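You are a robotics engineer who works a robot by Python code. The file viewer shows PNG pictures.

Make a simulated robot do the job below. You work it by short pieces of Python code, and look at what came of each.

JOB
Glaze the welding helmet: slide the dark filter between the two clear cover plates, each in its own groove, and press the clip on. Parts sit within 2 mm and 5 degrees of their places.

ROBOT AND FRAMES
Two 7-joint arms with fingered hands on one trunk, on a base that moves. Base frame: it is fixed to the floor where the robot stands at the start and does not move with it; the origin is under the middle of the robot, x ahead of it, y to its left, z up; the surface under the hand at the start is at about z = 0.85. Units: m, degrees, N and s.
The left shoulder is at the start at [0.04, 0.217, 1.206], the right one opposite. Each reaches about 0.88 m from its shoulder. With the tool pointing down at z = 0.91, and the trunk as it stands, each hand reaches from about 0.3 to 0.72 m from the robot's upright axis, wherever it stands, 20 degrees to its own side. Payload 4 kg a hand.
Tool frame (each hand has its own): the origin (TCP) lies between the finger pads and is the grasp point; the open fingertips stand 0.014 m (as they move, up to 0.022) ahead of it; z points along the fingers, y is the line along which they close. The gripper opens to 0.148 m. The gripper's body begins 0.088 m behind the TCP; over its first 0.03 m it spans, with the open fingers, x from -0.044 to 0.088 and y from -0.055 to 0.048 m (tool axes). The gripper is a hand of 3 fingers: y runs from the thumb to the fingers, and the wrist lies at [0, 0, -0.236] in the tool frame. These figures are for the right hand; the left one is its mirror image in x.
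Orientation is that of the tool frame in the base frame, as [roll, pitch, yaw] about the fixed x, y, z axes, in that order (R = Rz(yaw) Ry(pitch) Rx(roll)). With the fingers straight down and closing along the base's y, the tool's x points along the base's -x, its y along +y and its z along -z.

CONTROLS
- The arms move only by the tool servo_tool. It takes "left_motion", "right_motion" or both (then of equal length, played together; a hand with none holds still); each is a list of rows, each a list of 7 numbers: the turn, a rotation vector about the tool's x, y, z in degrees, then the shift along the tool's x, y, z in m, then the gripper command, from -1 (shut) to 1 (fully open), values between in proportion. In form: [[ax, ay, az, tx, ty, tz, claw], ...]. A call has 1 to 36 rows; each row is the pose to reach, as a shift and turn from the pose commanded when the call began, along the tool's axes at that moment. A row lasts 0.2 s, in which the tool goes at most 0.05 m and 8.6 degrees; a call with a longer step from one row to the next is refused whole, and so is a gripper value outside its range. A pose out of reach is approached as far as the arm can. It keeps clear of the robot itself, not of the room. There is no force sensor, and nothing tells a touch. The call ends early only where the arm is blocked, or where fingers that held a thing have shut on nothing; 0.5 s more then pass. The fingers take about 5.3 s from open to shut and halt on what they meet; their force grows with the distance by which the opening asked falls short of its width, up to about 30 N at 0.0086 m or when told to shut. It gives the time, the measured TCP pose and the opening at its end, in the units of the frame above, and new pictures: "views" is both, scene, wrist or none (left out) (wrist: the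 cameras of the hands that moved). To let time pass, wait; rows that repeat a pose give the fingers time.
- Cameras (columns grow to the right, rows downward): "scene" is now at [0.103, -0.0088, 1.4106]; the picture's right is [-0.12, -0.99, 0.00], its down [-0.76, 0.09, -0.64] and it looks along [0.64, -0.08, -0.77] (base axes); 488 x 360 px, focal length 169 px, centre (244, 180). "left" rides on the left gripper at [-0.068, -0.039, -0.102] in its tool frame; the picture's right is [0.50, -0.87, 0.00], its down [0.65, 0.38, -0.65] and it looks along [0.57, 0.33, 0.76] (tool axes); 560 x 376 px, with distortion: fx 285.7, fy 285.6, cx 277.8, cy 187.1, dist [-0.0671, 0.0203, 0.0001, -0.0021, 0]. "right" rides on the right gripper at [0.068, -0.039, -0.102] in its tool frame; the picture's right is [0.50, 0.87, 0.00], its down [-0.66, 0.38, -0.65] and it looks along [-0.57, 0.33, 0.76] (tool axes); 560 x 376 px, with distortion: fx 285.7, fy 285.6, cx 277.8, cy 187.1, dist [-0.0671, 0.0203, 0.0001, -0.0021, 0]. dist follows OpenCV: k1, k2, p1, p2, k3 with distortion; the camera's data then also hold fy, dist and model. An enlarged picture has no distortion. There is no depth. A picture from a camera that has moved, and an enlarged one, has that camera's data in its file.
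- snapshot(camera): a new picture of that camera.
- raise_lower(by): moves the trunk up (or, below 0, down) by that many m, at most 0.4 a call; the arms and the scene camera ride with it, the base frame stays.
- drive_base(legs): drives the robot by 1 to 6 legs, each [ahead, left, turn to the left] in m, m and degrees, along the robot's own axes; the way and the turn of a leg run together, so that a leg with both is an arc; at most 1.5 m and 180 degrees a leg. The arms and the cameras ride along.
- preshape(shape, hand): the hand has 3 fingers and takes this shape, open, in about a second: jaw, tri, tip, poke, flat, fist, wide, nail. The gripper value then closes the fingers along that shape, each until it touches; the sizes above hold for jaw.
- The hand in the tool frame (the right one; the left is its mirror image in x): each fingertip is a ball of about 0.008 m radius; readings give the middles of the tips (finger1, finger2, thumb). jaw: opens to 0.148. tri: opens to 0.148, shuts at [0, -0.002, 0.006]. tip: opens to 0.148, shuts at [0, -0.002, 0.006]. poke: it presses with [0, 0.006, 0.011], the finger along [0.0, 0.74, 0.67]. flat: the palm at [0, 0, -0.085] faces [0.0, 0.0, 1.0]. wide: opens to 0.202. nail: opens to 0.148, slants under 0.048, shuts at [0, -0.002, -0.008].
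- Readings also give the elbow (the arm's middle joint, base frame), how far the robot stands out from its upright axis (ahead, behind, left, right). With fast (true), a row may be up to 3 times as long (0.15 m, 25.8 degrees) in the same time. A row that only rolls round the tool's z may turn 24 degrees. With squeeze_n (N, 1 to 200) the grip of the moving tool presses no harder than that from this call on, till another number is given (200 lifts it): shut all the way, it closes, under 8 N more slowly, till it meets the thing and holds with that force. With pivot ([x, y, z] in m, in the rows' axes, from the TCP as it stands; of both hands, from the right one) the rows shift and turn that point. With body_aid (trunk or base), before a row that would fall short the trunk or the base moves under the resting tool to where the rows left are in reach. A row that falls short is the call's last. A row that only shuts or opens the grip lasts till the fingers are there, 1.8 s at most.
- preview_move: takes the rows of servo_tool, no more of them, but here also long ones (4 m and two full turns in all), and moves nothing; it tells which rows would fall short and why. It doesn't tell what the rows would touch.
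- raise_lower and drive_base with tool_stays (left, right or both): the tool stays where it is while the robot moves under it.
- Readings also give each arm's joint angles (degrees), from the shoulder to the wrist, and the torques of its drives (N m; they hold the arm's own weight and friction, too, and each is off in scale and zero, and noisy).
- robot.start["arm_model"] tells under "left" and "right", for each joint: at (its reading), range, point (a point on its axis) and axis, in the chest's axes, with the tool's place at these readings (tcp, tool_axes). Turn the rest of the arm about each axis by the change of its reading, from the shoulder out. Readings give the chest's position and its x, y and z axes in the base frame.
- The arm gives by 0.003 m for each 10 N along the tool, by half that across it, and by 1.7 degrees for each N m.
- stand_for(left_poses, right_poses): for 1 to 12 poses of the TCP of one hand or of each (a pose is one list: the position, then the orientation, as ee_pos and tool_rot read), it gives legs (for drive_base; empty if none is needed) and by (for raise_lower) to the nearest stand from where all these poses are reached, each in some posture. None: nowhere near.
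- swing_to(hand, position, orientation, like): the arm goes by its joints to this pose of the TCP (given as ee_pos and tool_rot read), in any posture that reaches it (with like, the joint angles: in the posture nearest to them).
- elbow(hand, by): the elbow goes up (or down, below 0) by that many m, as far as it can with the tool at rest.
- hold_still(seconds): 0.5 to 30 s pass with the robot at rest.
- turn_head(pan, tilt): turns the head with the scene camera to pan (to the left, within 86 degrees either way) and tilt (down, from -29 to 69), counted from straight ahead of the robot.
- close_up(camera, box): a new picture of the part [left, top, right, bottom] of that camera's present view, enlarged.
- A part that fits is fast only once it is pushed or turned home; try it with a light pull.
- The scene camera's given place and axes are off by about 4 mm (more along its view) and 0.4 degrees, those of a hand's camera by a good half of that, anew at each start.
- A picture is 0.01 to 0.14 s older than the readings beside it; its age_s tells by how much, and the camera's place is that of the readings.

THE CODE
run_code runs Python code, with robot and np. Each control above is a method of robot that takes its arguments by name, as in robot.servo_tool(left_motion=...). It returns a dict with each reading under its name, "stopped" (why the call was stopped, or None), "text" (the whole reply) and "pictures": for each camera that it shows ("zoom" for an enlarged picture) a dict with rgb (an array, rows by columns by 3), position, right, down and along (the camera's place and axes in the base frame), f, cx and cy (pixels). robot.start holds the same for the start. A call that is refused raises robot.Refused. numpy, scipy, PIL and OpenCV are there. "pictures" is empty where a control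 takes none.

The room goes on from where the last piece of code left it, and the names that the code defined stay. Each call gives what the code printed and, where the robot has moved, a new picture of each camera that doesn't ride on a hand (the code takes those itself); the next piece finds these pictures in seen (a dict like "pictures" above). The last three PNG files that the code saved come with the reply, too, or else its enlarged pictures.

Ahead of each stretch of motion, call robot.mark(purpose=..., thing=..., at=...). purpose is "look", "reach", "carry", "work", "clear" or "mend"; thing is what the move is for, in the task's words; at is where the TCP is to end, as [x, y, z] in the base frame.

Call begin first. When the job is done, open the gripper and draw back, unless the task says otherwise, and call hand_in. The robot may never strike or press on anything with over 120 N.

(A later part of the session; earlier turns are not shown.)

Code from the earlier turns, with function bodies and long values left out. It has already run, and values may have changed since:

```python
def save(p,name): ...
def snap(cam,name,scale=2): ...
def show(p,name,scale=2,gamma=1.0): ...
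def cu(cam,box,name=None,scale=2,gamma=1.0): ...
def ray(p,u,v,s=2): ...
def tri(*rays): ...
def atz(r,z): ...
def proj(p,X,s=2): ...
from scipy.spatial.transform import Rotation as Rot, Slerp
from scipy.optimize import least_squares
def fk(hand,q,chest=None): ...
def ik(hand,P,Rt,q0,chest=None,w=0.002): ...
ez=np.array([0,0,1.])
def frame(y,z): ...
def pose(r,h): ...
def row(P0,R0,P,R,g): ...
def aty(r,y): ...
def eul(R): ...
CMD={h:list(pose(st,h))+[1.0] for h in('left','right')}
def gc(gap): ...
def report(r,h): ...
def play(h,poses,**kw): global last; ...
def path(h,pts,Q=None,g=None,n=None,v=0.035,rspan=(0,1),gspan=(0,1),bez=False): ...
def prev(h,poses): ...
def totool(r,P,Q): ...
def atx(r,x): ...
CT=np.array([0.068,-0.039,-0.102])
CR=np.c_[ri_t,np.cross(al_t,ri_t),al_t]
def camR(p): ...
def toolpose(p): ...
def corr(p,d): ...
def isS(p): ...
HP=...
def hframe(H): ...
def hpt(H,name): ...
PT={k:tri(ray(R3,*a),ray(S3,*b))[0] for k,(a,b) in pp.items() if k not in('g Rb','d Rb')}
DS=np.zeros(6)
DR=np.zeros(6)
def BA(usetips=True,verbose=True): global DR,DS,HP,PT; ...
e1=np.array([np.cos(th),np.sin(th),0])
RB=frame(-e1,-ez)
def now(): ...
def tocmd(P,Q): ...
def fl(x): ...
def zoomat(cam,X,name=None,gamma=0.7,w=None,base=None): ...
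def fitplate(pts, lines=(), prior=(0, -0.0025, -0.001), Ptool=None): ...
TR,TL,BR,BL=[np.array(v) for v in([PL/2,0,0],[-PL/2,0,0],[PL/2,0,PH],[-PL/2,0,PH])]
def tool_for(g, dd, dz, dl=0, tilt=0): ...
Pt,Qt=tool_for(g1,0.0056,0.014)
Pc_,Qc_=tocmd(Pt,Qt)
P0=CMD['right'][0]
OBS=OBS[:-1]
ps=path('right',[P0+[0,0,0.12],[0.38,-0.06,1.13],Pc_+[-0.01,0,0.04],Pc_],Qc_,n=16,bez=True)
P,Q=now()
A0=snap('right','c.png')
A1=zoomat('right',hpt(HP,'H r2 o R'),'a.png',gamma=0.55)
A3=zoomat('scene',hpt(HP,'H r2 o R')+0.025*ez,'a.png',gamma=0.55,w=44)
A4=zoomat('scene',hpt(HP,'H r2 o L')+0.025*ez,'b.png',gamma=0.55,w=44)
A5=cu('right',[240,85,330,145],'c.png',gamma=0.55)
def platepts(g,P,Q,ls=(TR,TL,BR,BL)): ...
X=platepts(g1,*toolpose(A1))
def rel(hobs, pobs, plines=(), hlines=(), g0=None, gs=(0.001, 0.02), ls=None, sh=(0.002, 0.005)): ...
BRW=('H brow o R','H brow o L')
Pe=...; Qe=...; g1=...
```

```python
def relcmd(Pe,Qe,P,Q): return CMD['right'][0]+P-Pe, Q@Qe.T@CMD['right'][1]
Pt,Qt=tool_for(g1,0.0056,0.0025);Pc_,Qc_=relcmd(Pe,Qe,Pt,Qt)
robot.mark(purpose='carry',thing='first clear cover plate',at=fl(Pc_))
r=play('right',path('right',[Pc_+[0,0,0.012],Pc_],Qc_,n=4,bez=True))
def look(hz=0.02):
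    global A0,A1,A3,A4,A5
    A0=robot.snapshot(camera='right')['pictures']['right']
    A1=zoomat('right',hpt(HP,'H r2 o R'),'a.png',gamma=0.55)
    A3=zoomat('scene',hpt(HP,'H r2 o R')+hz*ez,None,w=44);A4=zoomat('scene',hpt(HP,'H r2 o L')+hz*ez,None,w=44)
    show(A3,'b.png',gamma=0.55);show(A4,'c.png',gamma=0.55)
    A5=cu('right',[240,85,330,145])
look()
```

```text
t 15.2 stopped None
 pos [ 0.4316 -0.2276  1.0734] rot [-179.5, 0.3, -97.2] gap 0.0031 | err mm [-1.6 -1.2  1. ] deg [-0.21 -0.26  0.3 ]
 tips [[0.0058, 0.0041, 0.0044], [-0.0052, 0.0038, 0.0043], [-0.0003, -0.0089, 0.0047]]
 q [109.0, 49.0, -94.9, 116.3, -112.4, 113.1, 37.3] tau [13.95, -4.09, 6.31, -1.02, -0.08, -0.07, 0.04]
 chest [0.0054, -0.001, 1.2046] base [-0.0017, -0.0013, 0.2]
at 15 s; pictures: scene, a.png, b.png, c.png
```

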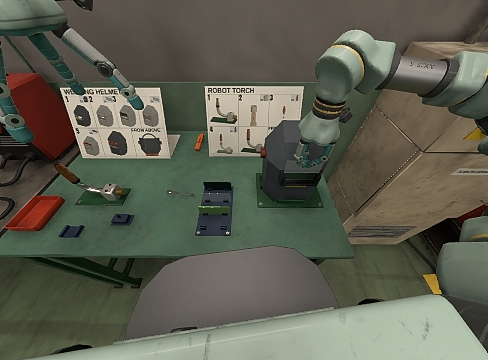

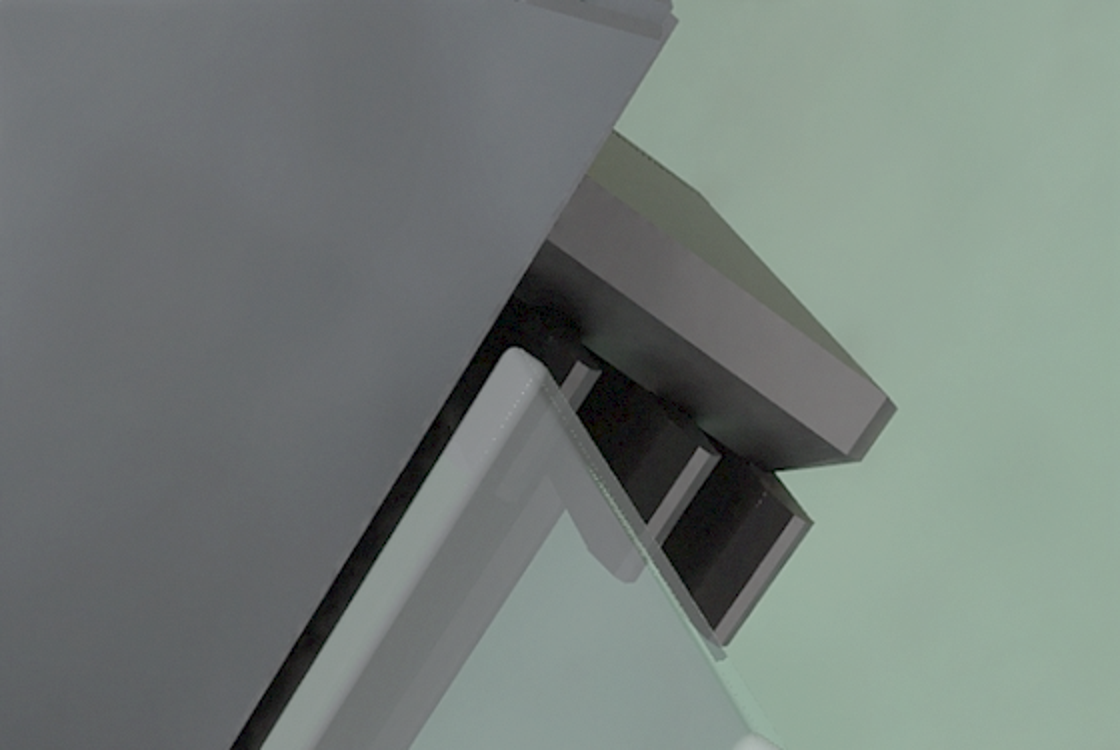

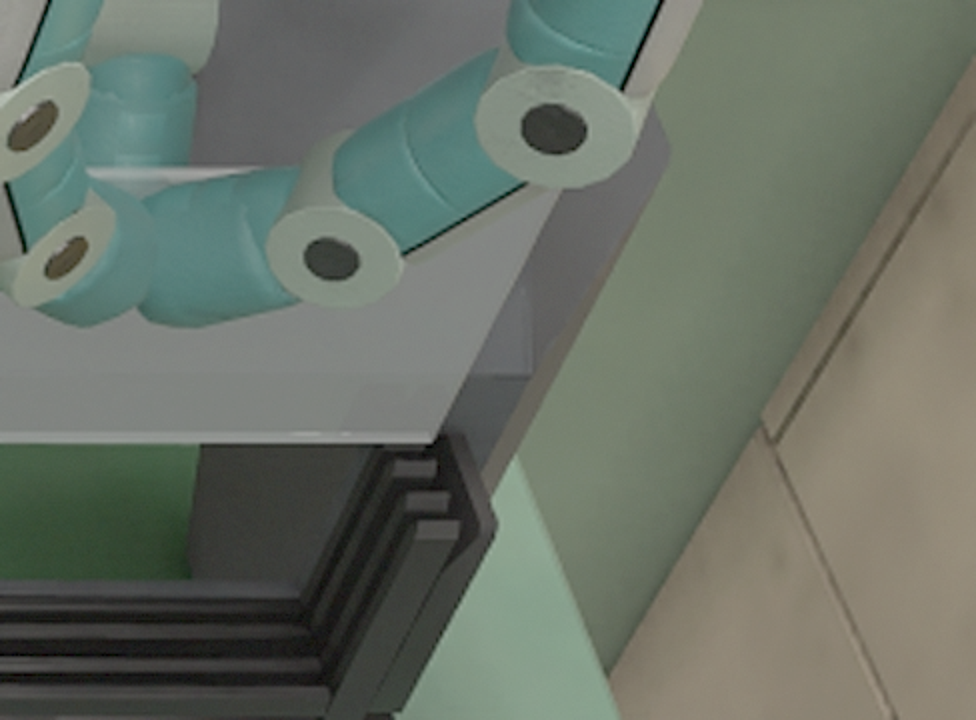

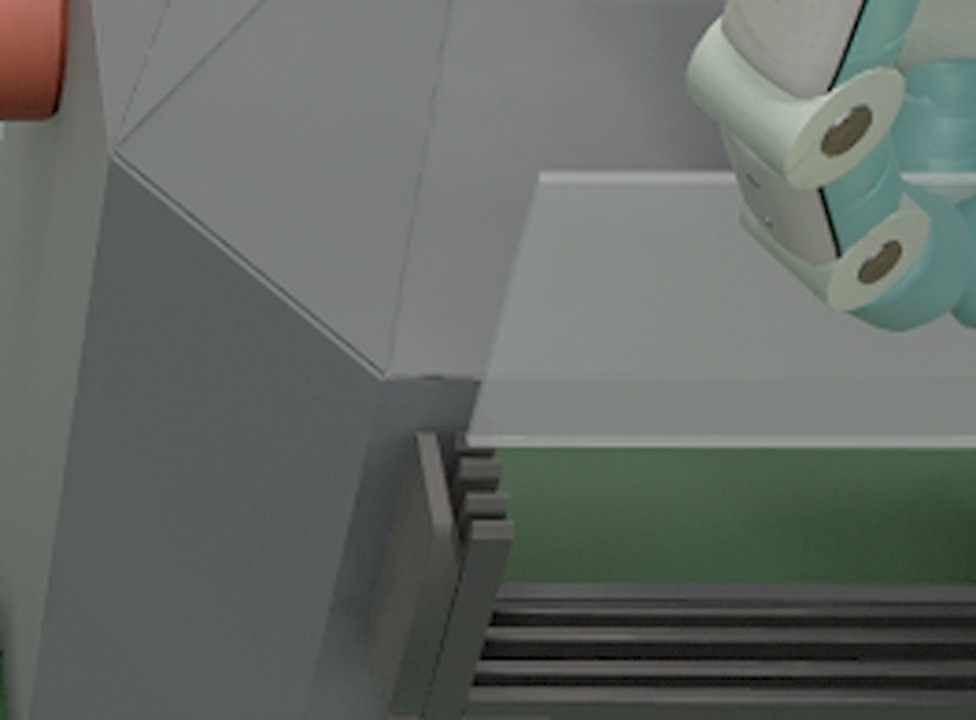

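```python
Pe,Qe,g1=rel([(A1,'H r0 o R',(805,519)),(A1,'H r0 i R',(721,641)),(A1,'H r1 o R',(710,450)),(A1,'H r1 i R',(627,577)),(A1,'H r2 o R',(590,366)),(A1,'H wf i R',(850,457)),(A1,'H wf o R',(888,399)),
 (A3,'H r0 o R',(459,522)),(A3,'H r0 i R',(417,522)),(A3,'H r1 o R',(449,494)),(A3,'H r2 o R',(436,460)),(A4,'H r0 o L',(472,523)),(A4,'H r0 i L',(513,523)),(A4,'H r3 o L',(455,434)),(A4,'H r1 o L',(466,495)),(A4,'H r2 o L',(459,460))],
 [(A1,BR,(528,360)),(A3,BR,(433,438)),(A4,BL,(468,442)),(A4,TL,(540,177)),(A0,TL,(454,476)),(A0,TR,(705,124))],
 [(A1,BR,BL,(285,750)),(A5,TR,TL,(1120,105)),(A5,TR,TL,(665,750))],[(A1,*BRW,(613,128)),(A1,*BRW,(229,750))],g0=g1)
A6=cu('right',[120,110,320,245],'a.png',gamma=0.7)
P,Q=toolpose(A0)
for uv in[(483,312),(446,295),(470,286),(324,347),(252,345),(290,312)]: print(atx(totool(ray(corr(A0,DR),*uv),P,Q),0.0095))
```

```text
res [-0.1 -0.1 -1.   1.  -0.5  0.1 -1.4  0.5 -0.3 -0.2  1.  -0.8  1.2  0.1  0.5  0.5  0.6  0.4  0.1  0.2  0.4  0.2 -0.2 -0.   0.3  0.1 -0.2 -0.4  0.2 -0.3  0.5
  0.4  0.3 -0.5 -2.1 -1.1  0.3  0.5 -0.3 -0.5  0.7 -0.5  0.6 -0.4  0.6  0.6 -0.6 -0.4  0.1  0.8  0.1  0.1  0.1 -0.4 -0.2  0.2 -0.2  0.3 -0.1 -0.1 -0.   0.
  0.1  0.2  0.1  0.   0.  -0.9]
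tool [ 0.4313 -0.2256  1.0716] [-179.4325    0.4149  -97.3082] g [-0.61 -1.84 -0.88] [-0.26  0.66 -0.57]
corners TR TL BR BL in helmet (depth,left,up) mm
 [[  5.58 -53.46  52.94]
 [  4.86  53.54  52.46]
 [  5.86 -53.68   1.94]
 [  5.14  53.32   1.46]]
[ 0.0095 -0.0213 -0.0169]
[ 0.0095 -0.0284 -0.0169]
[ 0.0095 -0.0246 -0.0109]
[ 0.0095 -0.0424 -0.0407]
[ 0.0095 -0.0501 -0.0453]
[ 0.0095 -0.0484 -0.0367]
at 15 s; pictures: a.png
```

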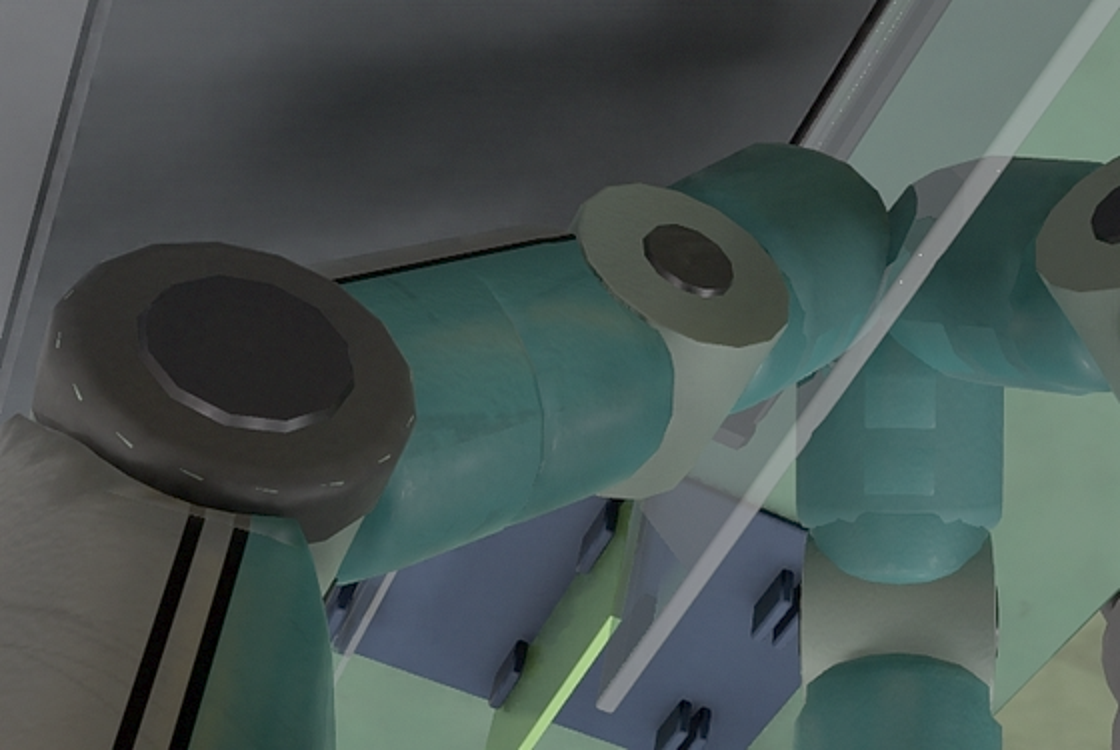

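```python
Pc_=CMD['right'][0]+np.array([0.0002,0.0001,-0.016])
robot.mark(purpose='work',thing='first clear cover plate, into the rear groove',at=fl(Pc_))
r=play('right',path('right',[Pc_],n=5))
look(0.005)
```

```text
t 16.6 stopped None
 pos [ 0.4314 -0.2255  1.0576] rot [-179.5, 0.3, -97.2] gap 0.0031 | err mm [-2.   0.8  1.2] deg [-0.21 -0.26  0.3 ]
 tips [[0.0058, 0.0041, 0.0044], [-0.0052, 0.0038, 0.0043], [-0.0003, -0.0089, 0.0047]]
 q [107.0, 49.0, -95.1, 117.1, -113.5, 111.5, 38.8] tau [14.21, -3.62, 6.25, -0.93, -0.06, -0.14, 0.02]
 chest [0.0054, -0.0011, 1.2046] base [-0.0017, -0.0013, 0.2]
at 17 s; pictures: scene, a.png, b.png, c.png
```

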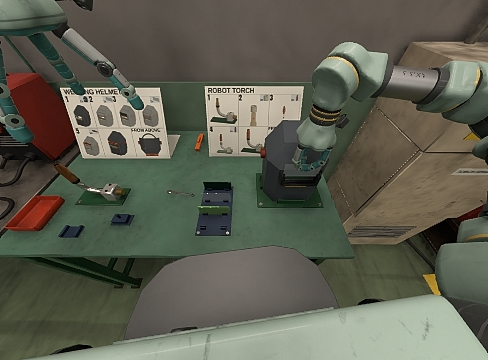

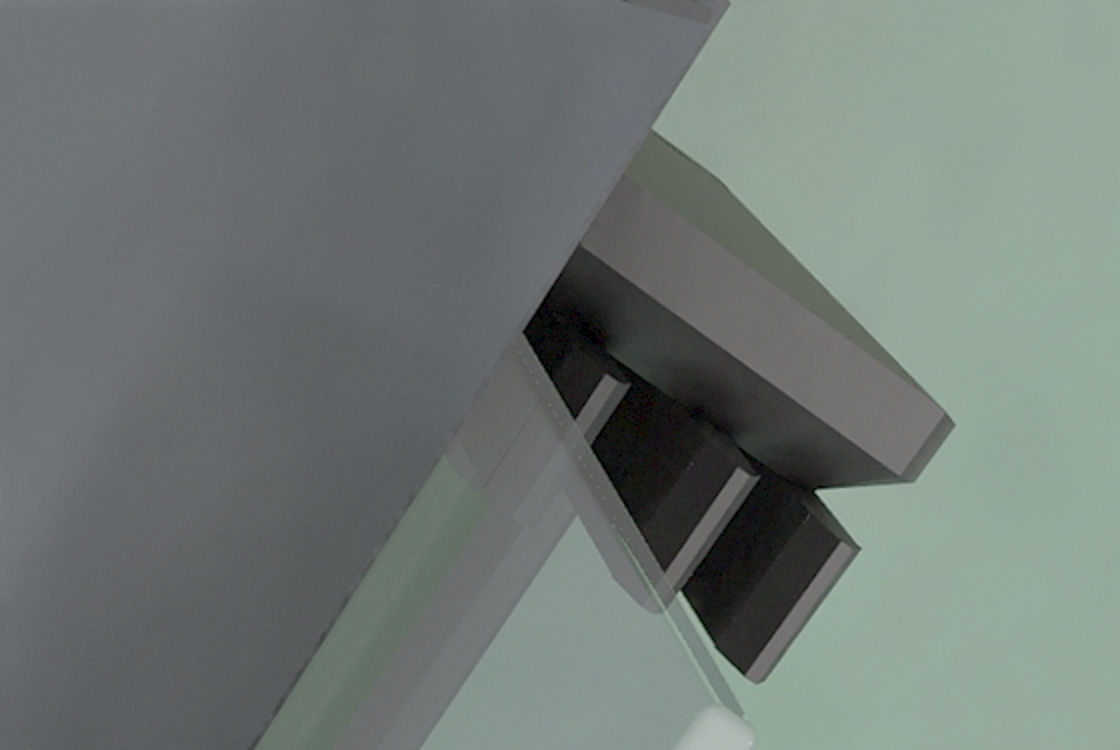

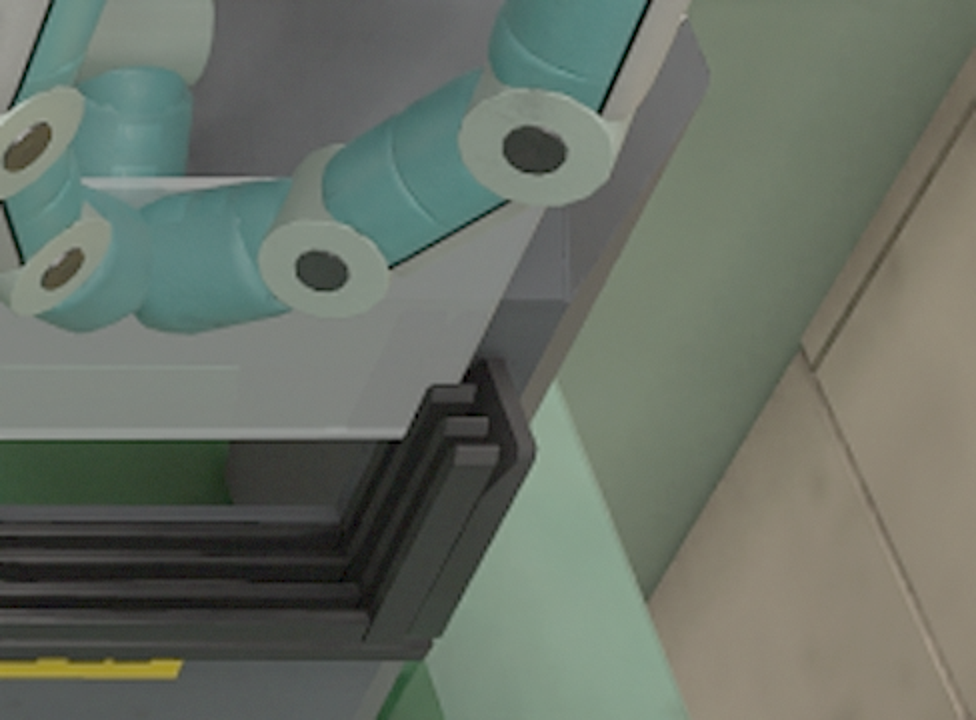

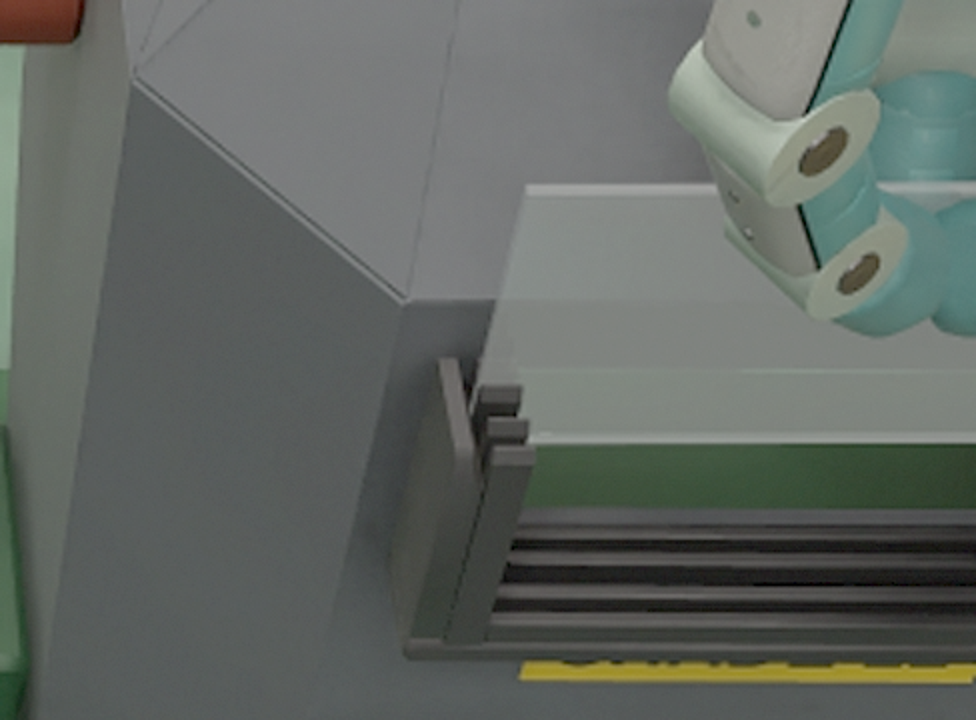

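```python
P0,Q0,_=CMD['right'];P1=P0-0.0005*e1+0.001*ez
robot.mark(purpose='clear',thing='first clear cover plate',at=fl(P1))
r=play('right',[(P0,Q0,gc(0.007)),(P1,Q0,gc(0.014)),(P1,Q0,gc(0.014))])
look(-0.008)
```

```text
t 17.9 stopped None
 pos [ 0.4289 -0.2267  1.0586] rot [-179.5, 0.3, -97.2] gap 0.0122 | err mm [-4.  -0.5  1.2] deg [-0.21 -0.26  0.3 ]
 tips [[0.0108, 0.0073, 0.0054], [-0.0105, 0.0067, 0.0061], [-0.0002, -0.0136, 0.0059]]
 q [107.1, 49.1, -95.1, 117.3, -113.4, 111.5, 38.8] tau [14.78, -2.92, 6.14, -0.93, -0.03, 0.0, -0.03]
 chest [0.0054, -0.001, 1.2046] base [-0.0017, -0.0013, 0.2]
at 18 s; pictures: scene, a.png, b.png, c.png
```

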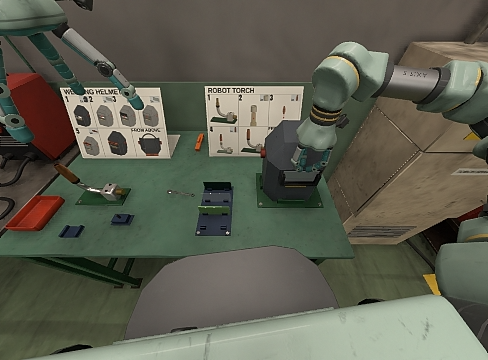

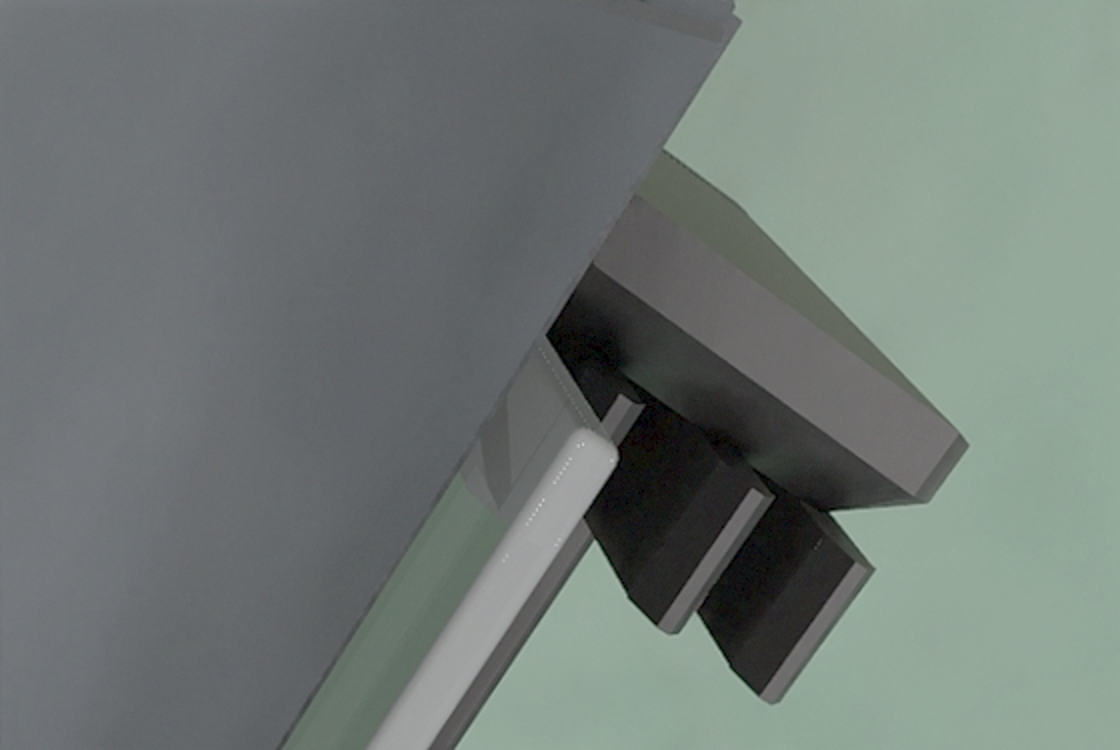

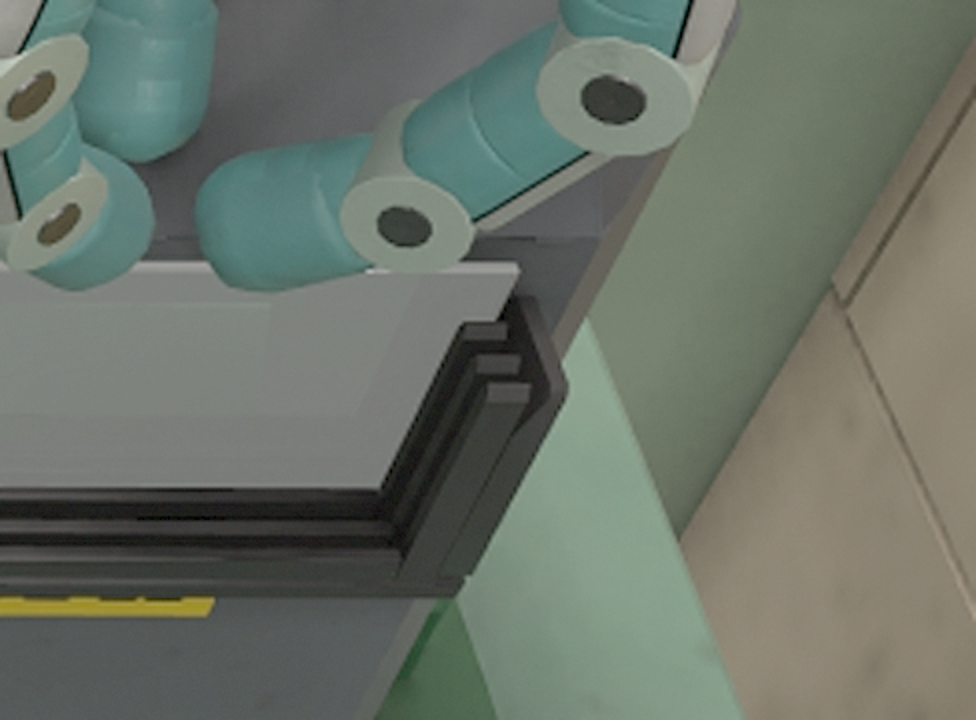

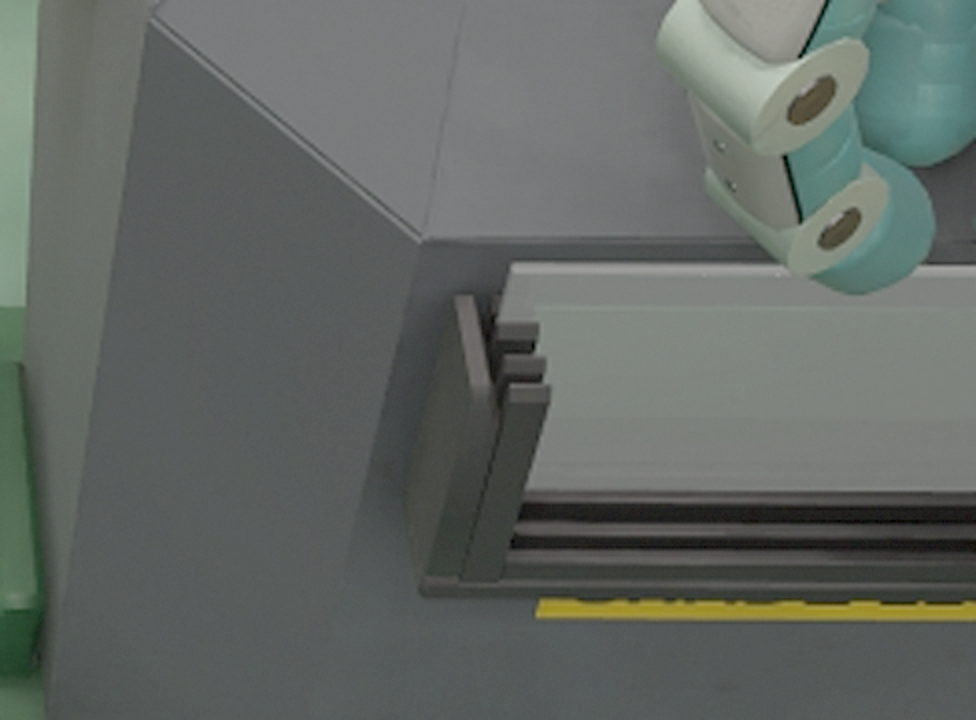

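```python
def camfix(hobs,hlines=()):
    # per-camera correction from helmet points; returns function pic->corrected pic
    def C(x,p): return corr(p,DS+x[6:]) if isS(p) else corr(p,DR+x[:6])
    def f(x):
        res=[]
        for p,n,uv in hobs: res+=list((proj(C(x,p),hpt(HP,n))[0]-uv)/(1.5 if isS(p) else 3))
        for p,a,b,uv in hlines:
            A,B=proj(C(x,p),[hpt(HP,a)-0.0003*e1,hpt(HP,b)-0.0003*e1]);d=(B-A)/np.linalg.norm(B-A);e=np.array(uv)-A;res.append((d[0]*e[1]-d[1]*e[0])/3)
        return np.r_[res,x[:3]/0.002,x[3:6]/0.005,x[6:9]/0.0015,x[9:]/0.003]
    s=least_squares(f,np.zeros(12),x_scale=0.001);print('camfix res',s.fun.round(1))
    return lambda p:C(s.x,p)
def hl(X):
    o,M=hframe(HP);return ((X-o)@M*1000).round(2)
C=camfix([(A1,'H r0 o R',(864,566)),(A1,'H r0 i R',(768,700)),(A1,'H r1 o R',(762,493)),(A1,'H r1 i R',(666,632)),(A1,'H r2 o R',(628,399)),(A1,'H wf i R',(921,499)),(A1,'H wf o R',(962,436)),(A3,'H r0 o R',(530,385)),(A3,'H r0 i R',(488,385)),(A4,'H r0 o L',(510,386)),(A4,'H r0 i L',(551,386))],[(A1,*BRW,(662,149)),(A1,*BRW,(280,745))])
X,e=tri(ray(C(A1),599,443),ray(C(A3),518,269));print(hl(X),e)
print(hl(atz(ray(C(A4),511,268),X[2])))
cd=(PT['d L']+PT['d R'])/2;print(cd)
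# offset commanded - true, as seen at the rack
OFF=np.array([0.0037,-0.0005,0.0002])
Pd=cd-0.0022*e1+OFF
P0=CMD['right'][0]
ps=path('right',[P0+[-0.015,0.01,0.05],[0.40,0.02,1.13],Pd+[0,0.005,0.17],Pd+[0,0,0.022]],RB,gc(0.034),n=14,bez=True,gspan=(0.25,0.8))
for p in ps: print(p[0],round(p[2],2))
prev('right',ps)
```

```text
camfix res [ 0.4  0.2 -0.1  0.6 -0.4 -0.3 -0.4 -0.4  0.9  0.  -0.6 -0.5  0.2  0.4 -0.1  0.1  0.1 -0.  -0.3 -0.1  0.2 -0.  -0.6  0.6 -1.2 -0.5  0.3 -0.  -0.3 -0.4  0.
 -0.1 -0.1  0.1  0.   0.2]
[  5.44 -53.7    8.51] [0.13, 0.13]
[ 5.71 53.88  8.51]
[0.5247 0.0439 0.9044]
[ 0.4313 -0.2243  1.0626] -0.81
[ 0.4277 -0.2123  1.0743] -0.81
[ 0.4246 -0.1864  1.0864] -0.81
[ 0.4247 -0.1485  1.0955] -0.79
[ 0.4291 -0.1086  1.0992] -0.76
[ 0.438  -0.0693  1.0975] -0.72
[ 0.4517 -0.0323  1.0893] -0.69
[ 0.4697 -0.0002  1.073 ] -0.65
[0.4898 0.0237 1.0477] -0.62
[0.508  0.0376 1.0146] -0.58
[0.5202 0.0432 0.9781] -0.55
[0.525  0.0441 0.9497] -0.54
[0.5261 0.0438 0.9324] -0.54
[0.5262 0.0437 0.9266] -0.54
every row is in reach
right fingertips at the last pose, as now bent (base frame): [[0.516, 0.034, 0.922], [0.518, 0.056, 0.921], [0.538, 0.042, 0.922]]
at 18 s; pictures: scene
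```

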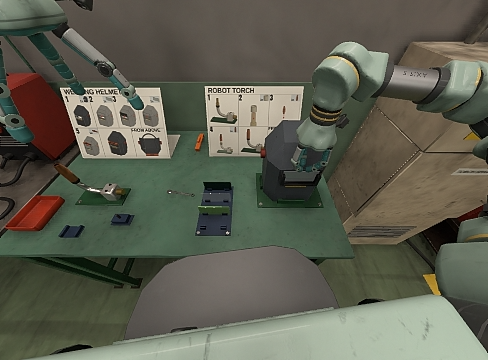

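```python
def atd(r,dd):
    o,M=hframe(HP);a,d=r;return a+d*(dd-(a-o)@M[:,0])/(d@M[:,0])
print('sill',hl(atd(ray(C(A3),440,573),-0.0096)),hl(atd(ray(C(A4),461,577),-0.0096)))
robot.mark(purpose='reach',thing='dark filter',at=fl(Pd))
r=play('right',ps);print(r['right_elbow'])
P,Q=now();print(P,eul(Q))
B0=snap('right','c.png')
B1=zoomat('right',PT['d R']-0.02*ez,'a.png',gamma=0.55);B2=zoomat('right',PT['d L']-0.01*ez,'b.png',gamma=0.55)
print(proj(corr(B1,DR),PT['d R']),proj(corr(B2,DR),PT['d L']),proj(corr(B0,DR),[PT[k] for k in('c2 R','c2 L','g R','g L')]))
```

```text
sill [ -9.6  -55.   -39.84] [ -9.6   54.38 -40.63]
t 21.8 stopped None
 pos [0.5262 0.0443 0.9278] rot [-179.8, -0.1, -97.3] gap 0.0343 | err mm [-0.   0.6  1.2] deg [-0.12 -0.19 -0.2 ]
 tips [[0.0208, 0.0117, 0.0055], [-0.022, 0.0123, 0.006], [-0.0001, -0.0251, 0.0056]]
 q [90.3, 3.6, -98.1, 75.9, -118.4, 98.7, 49.3] tau [20.31, 0.63, 6.12, 0.1, 0.0, 0.01, 0.0]
 chest [0.005, 0.0014, 1.204] base [-0.0017, -0.0013, 0.2]
[0.4072, -0.2077, 1.2027]
[0.5234 0.0457 0.9269] [-179.8791   -0.0801  -97.2498]
[[646.0823 494.491 ]] [[539.1872 512.0763]] [[ 872.9244  212.2757]
 [ 619.3698  471.2646]
 [1007.7294  310.8747]
 [ 740.9052  519.9423]]
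at 22 s; pictures: scene, c.png, a.png, b.png
```

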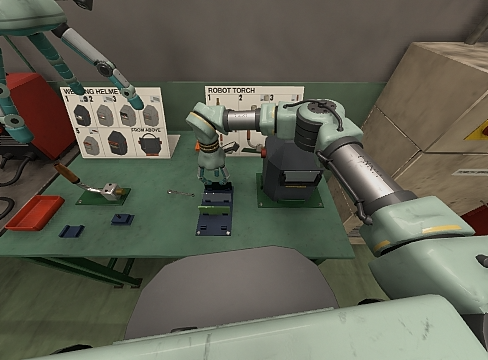

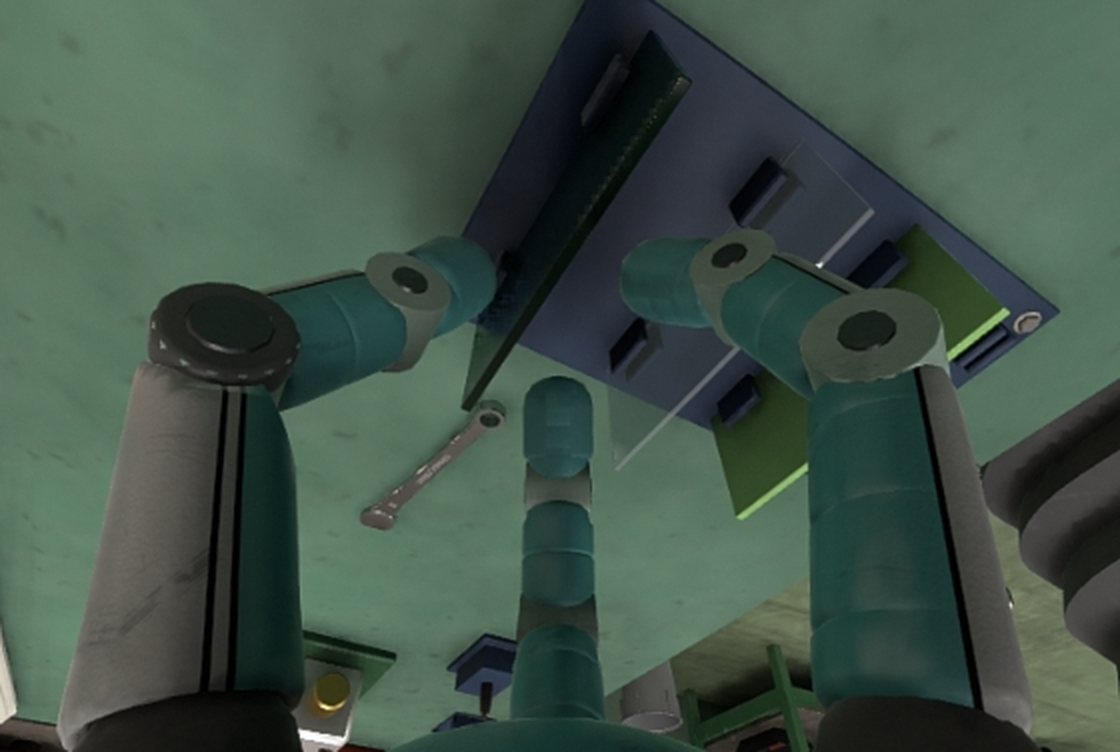

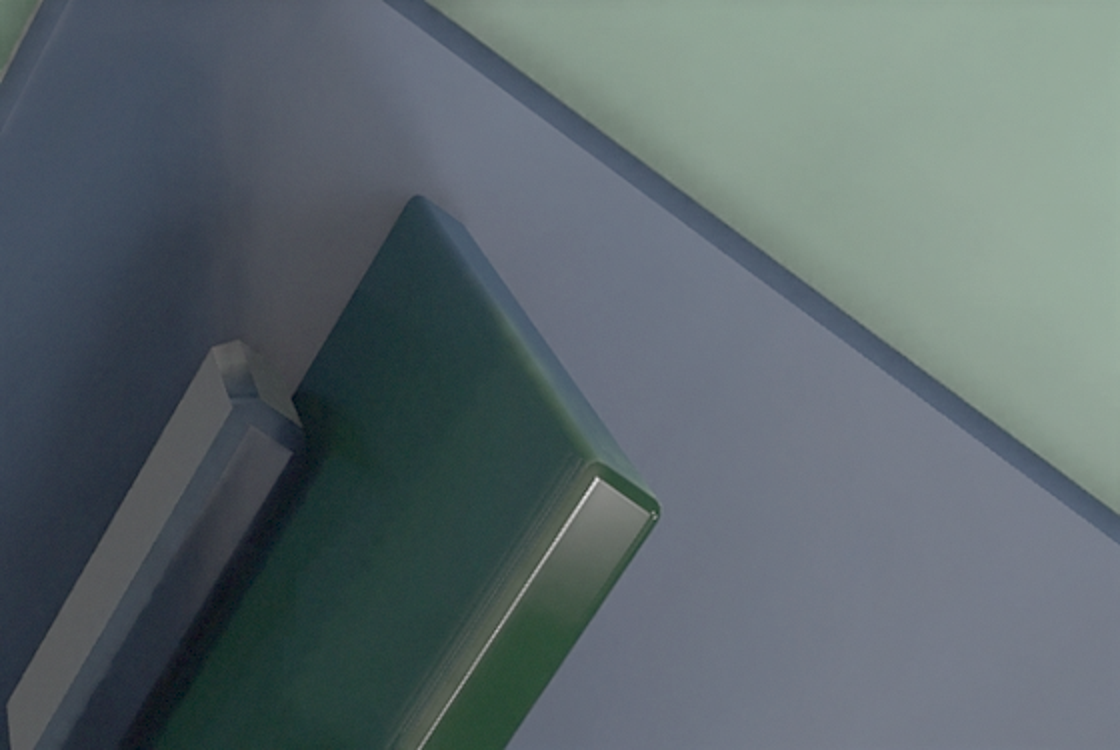

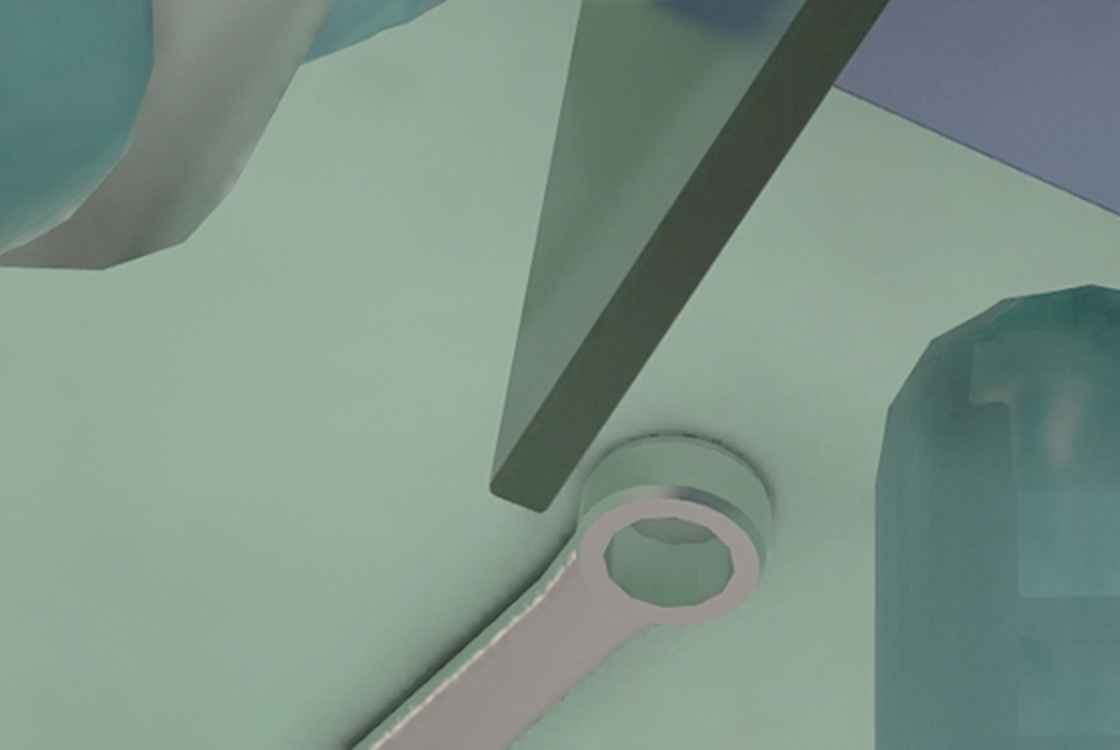

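```python
gd=fitplate([(B1,TR,(628,487)),(B1,BR,(440,210)),(B2,TL,(517,502))],[(B2,TL,TR,(847,0))],prior=(0,-0.002,0.0225))
Pn,Qn=toolpose(B1)
a,b=atz(ray(corr(B1,DR),628,487),0.9044),atz(ray(corr(B2,DR),517,502),0.9044);print(a,b,np.linalg.norm(a-b),platepts(gd,Pn,Qn))
cd=(a+b)/2
Pc_,Qc_=relcmd(Pn,Qn,cd-0.0023*e1-0.0005*ez,RB);print(Pc_-CMD['right'][0])
robot.mark(purpose='reach',thing='dark filter',at=fl(Pc_))
ps=path('right',[Pc_],Qc_,gc(0.02),n=4)+[(Pc_,Qc_,-1)]*2
r=play('right',ps,squeeze_n=12)
P,Q=now();print(P,eul(Q))
B0=snap('right','c.png')
```

```text
plate in tool mm [ 1.32 -2.4  22.67] deg [-0.35  0.35 -0.15] res [-0.1 -0.  -0.   0.  -0.3 -0.2 -0.4  0.7 -0.2  0.1 -0.2  0.2 -0.1]
[ 0.519  -0.009   0.9044] [0.5323 0.0966 0.9044] 0.10648062119848847 [[ 0.519  -0.009   0.9047]
 [ 0.5323  0.0972  0.9039]
 [ 0.5188 -0.0094  0.8537]
 [ 0.532   0.0968  0.8529]]
[-0.     -0.0016 -0.023 ]
t 24.7 stopped None
 pos [0.5243 0.043  0.9037] rot [-179.8, -0.1, -97.2] gap 0.0048 | err mm [-1.9  0.9  0.1] deg [-0.22 -0.3  -0.25]
 tips [[0.0055, 0.0036, 0.0059], [-0.0049, 0.0039, 0.0057], [-0.0003, -0.0106, 0.0054]]
 q [88.0, 3.8, -98.8, 76.0, -119.6, 96.8, 50.3] tau [19.59, -0.08, 6.45, 0.24, 0.02, 0.05, 0.02]
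 chest [0.0051, 0.0014, 1.204] base [-0.0017, -0.0013, 0.2]
[0.523  0.0425 0.9047] [-179.9569    0.0278  -97.2572]
at 25 s; pictures: scene, c.png
```

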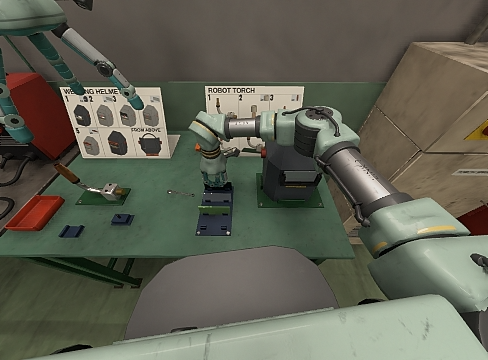

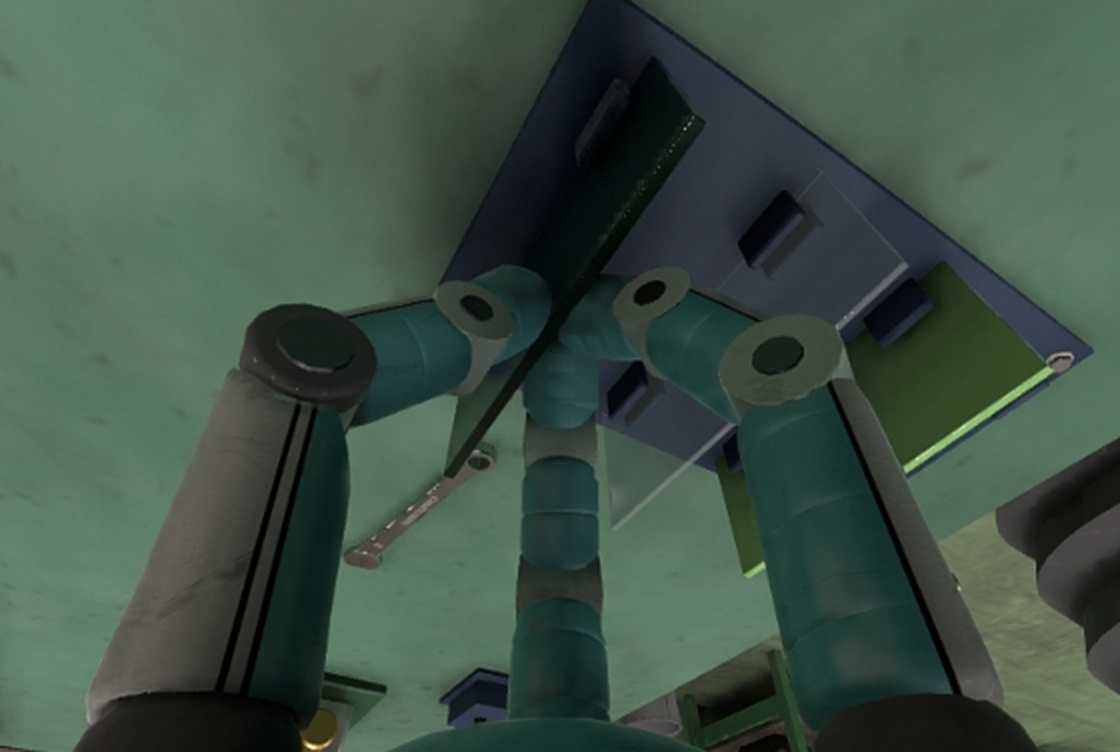

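```python
B1=cu('right',[295,15,385,75]);B2=cu('right',[185,185,275,245])
g2=fitplate([(B0,TR,(699,118)),(B0,BR,(656,59)),(B0,TL,(449,475))])
OFFH=np.array([0.0018,-0.0008,0.0005])
Pt,Qt=tool_for(g2,-0.0003,0.0135);Pc_=Pt+OFFH;P0,Q0,_=CMD['right']
up=[(P0+[0,0,z],Q0,-1) for z in(0.003,0.011,0.024)]
def chain(h,first,*a,**k):
    keep=CMD[h];CMD[h]=list(first[-1]);out=path(h,*a,**k);CMD[h]=keep;return first+out
ps=path('right',[P0+[0,0,0.09],P0+[0,0,0.18],[0.40,0.0,1.13],Pc_+[-0.02,0.01,0.05],Pc_],Qt,n=16,bez=True)
for p in ps: print(p[0])
robot.mark(purpose='carry',thing='dark filter',at=fl(Pc_))
r=play('right',ps)
look(0.02)
```

```text
plate in tool mm [-0.86 -3.02  0.08] deg [-0.17 -0.93 -0.06] res [ 0.   0.   0.  -0.1 -0.   0.1 -0.4 -0.3  0.5 -0.1 -0.5 -0. ]
[0.5262 0.0421 0.9083]
[0.5261 0.042  0.9222]
[0.5253 0.0417 0.9454]
[0.5215 0.0398 0.9777]
[0.5122 0.0336 1.0131]
[0.4974 0.0209 1.0447]
[0.4796 0.0011 1.0704]
[ 0.4616 -0.0251  1.0896]
[ 0.4456 -0.0559  1.1029]
[ 0.4328 -0.0897  1.1111]
[ 0.4235 -0.1256  1.1147]
[ 0.4184 -0.1623  1.1137]
[ 0.4179 -0.1943  1.1078]
[ 0.4209 -0.2153  1.0986]
[ 0.4247 -0.2244  1.089 ]
[ 0.4264 -0.2258  1.0849]
t 29.1 stopped None
 pos [ 0.4227 -0.2255  1.084 ] rot [-179.9, -0.9, -97.3] gap 0.0048 | err mm [-3.7  0.3 -0.9] deg [ 0.04  0.07 -0.11]
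 tips [[0.0055, 0.0036, 0.0059], [-0.0047, 0.0035, 0.0049], [0.0, -0.0098, 0.0051]]
 q [111.2, 48.2, -95.4, 117.0, -111.4, 114.8, 37.7] tau [14.27, -3.99, 6.47, -1.05, -0.05, -0.04, 0.05]
 chest [0.0042, -0.0003, 1.2055] base [-0.0017, -0.0013, 0.2]
at 29 s; pictures: scene, a.png, b.png, c.png
```

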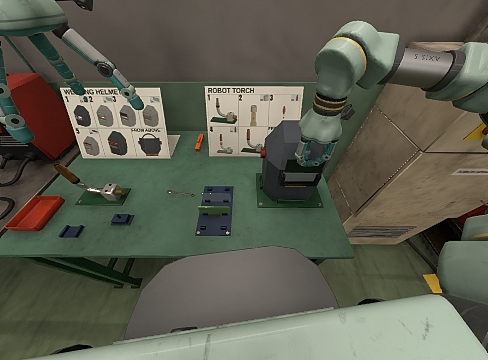

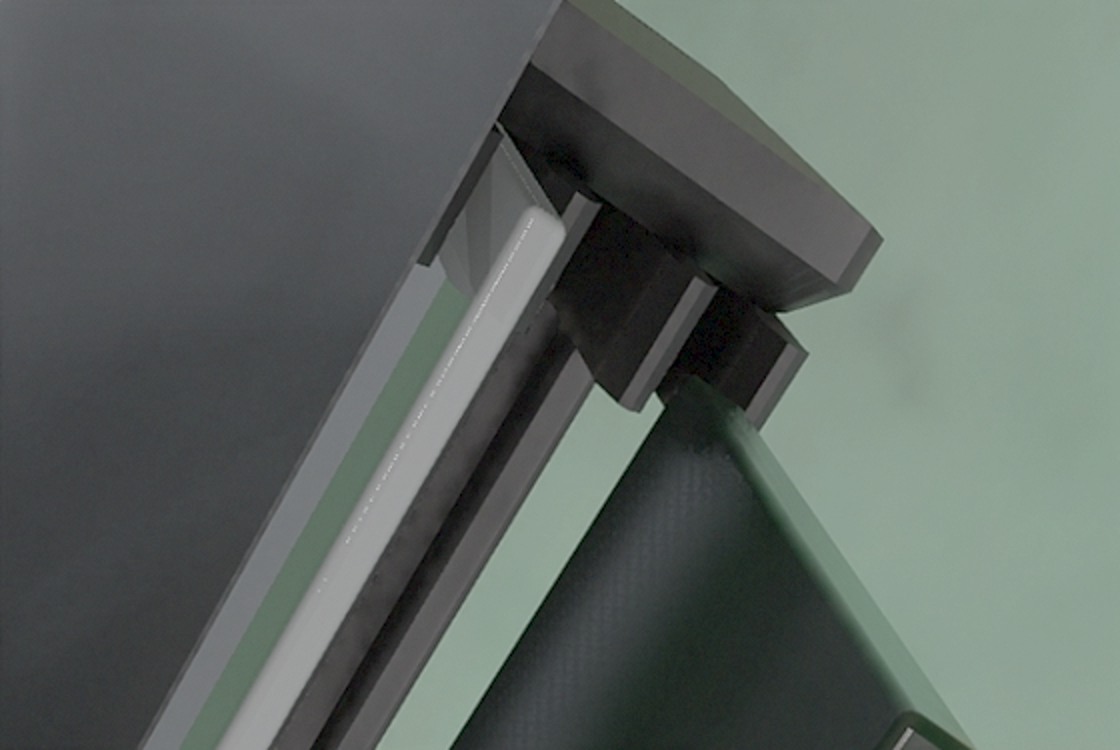

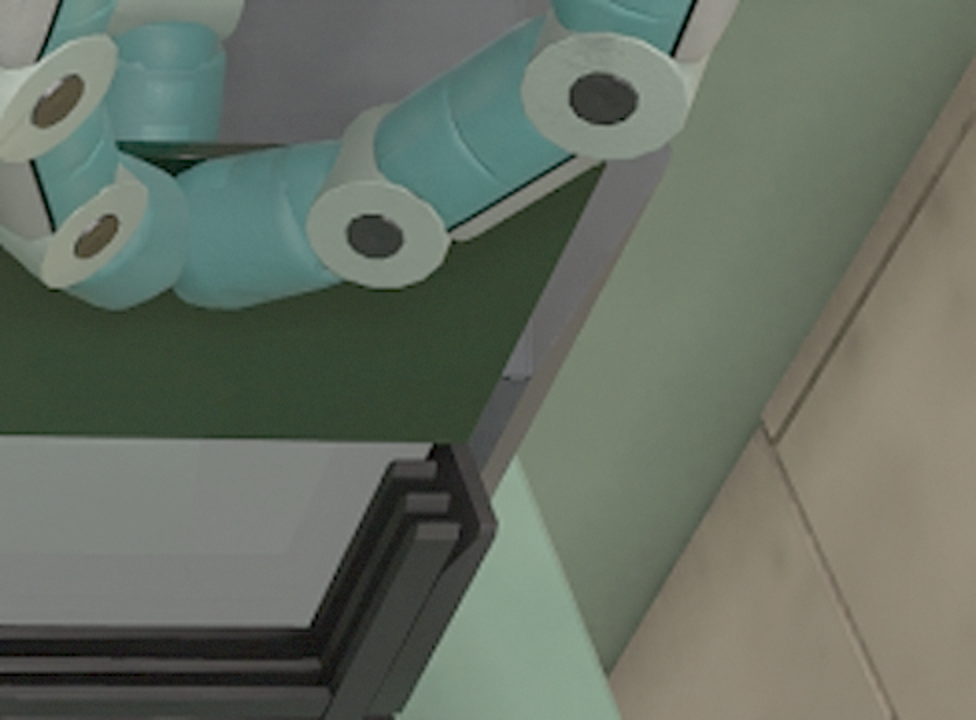

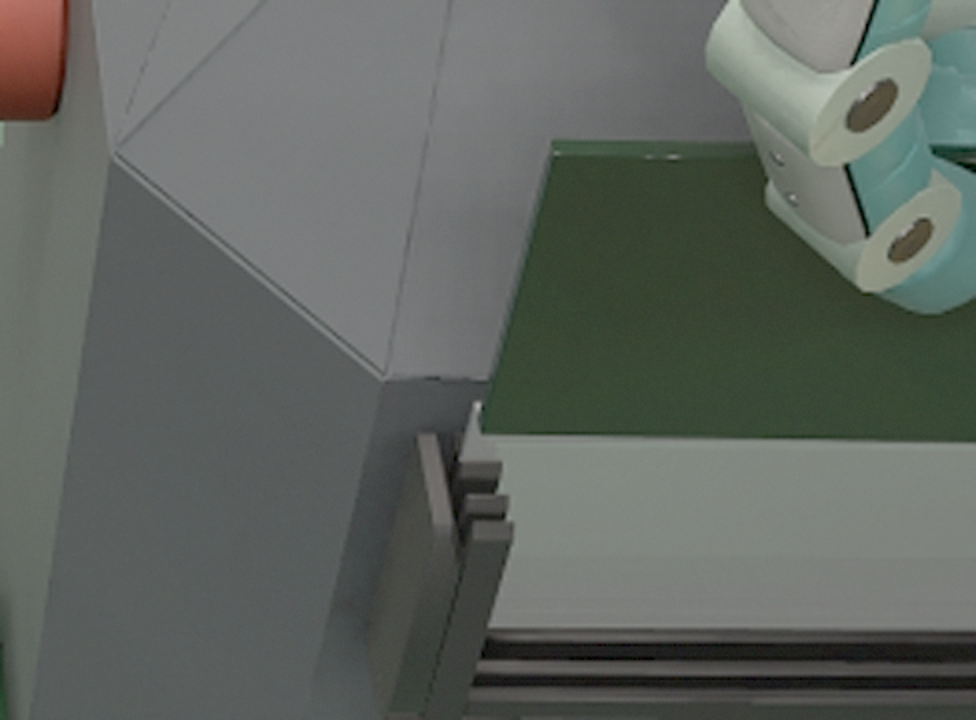

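```python
B1=cu('right',[295,15,385,75],'a.png',gamma=0.55);B2=cu('right',[185,185,275,245],'b.png',gamma=0.55);show(A5,'c.png',gamma=0.55)
```

```text
at 29 s; pictures: a.png, b.png, c.png
```

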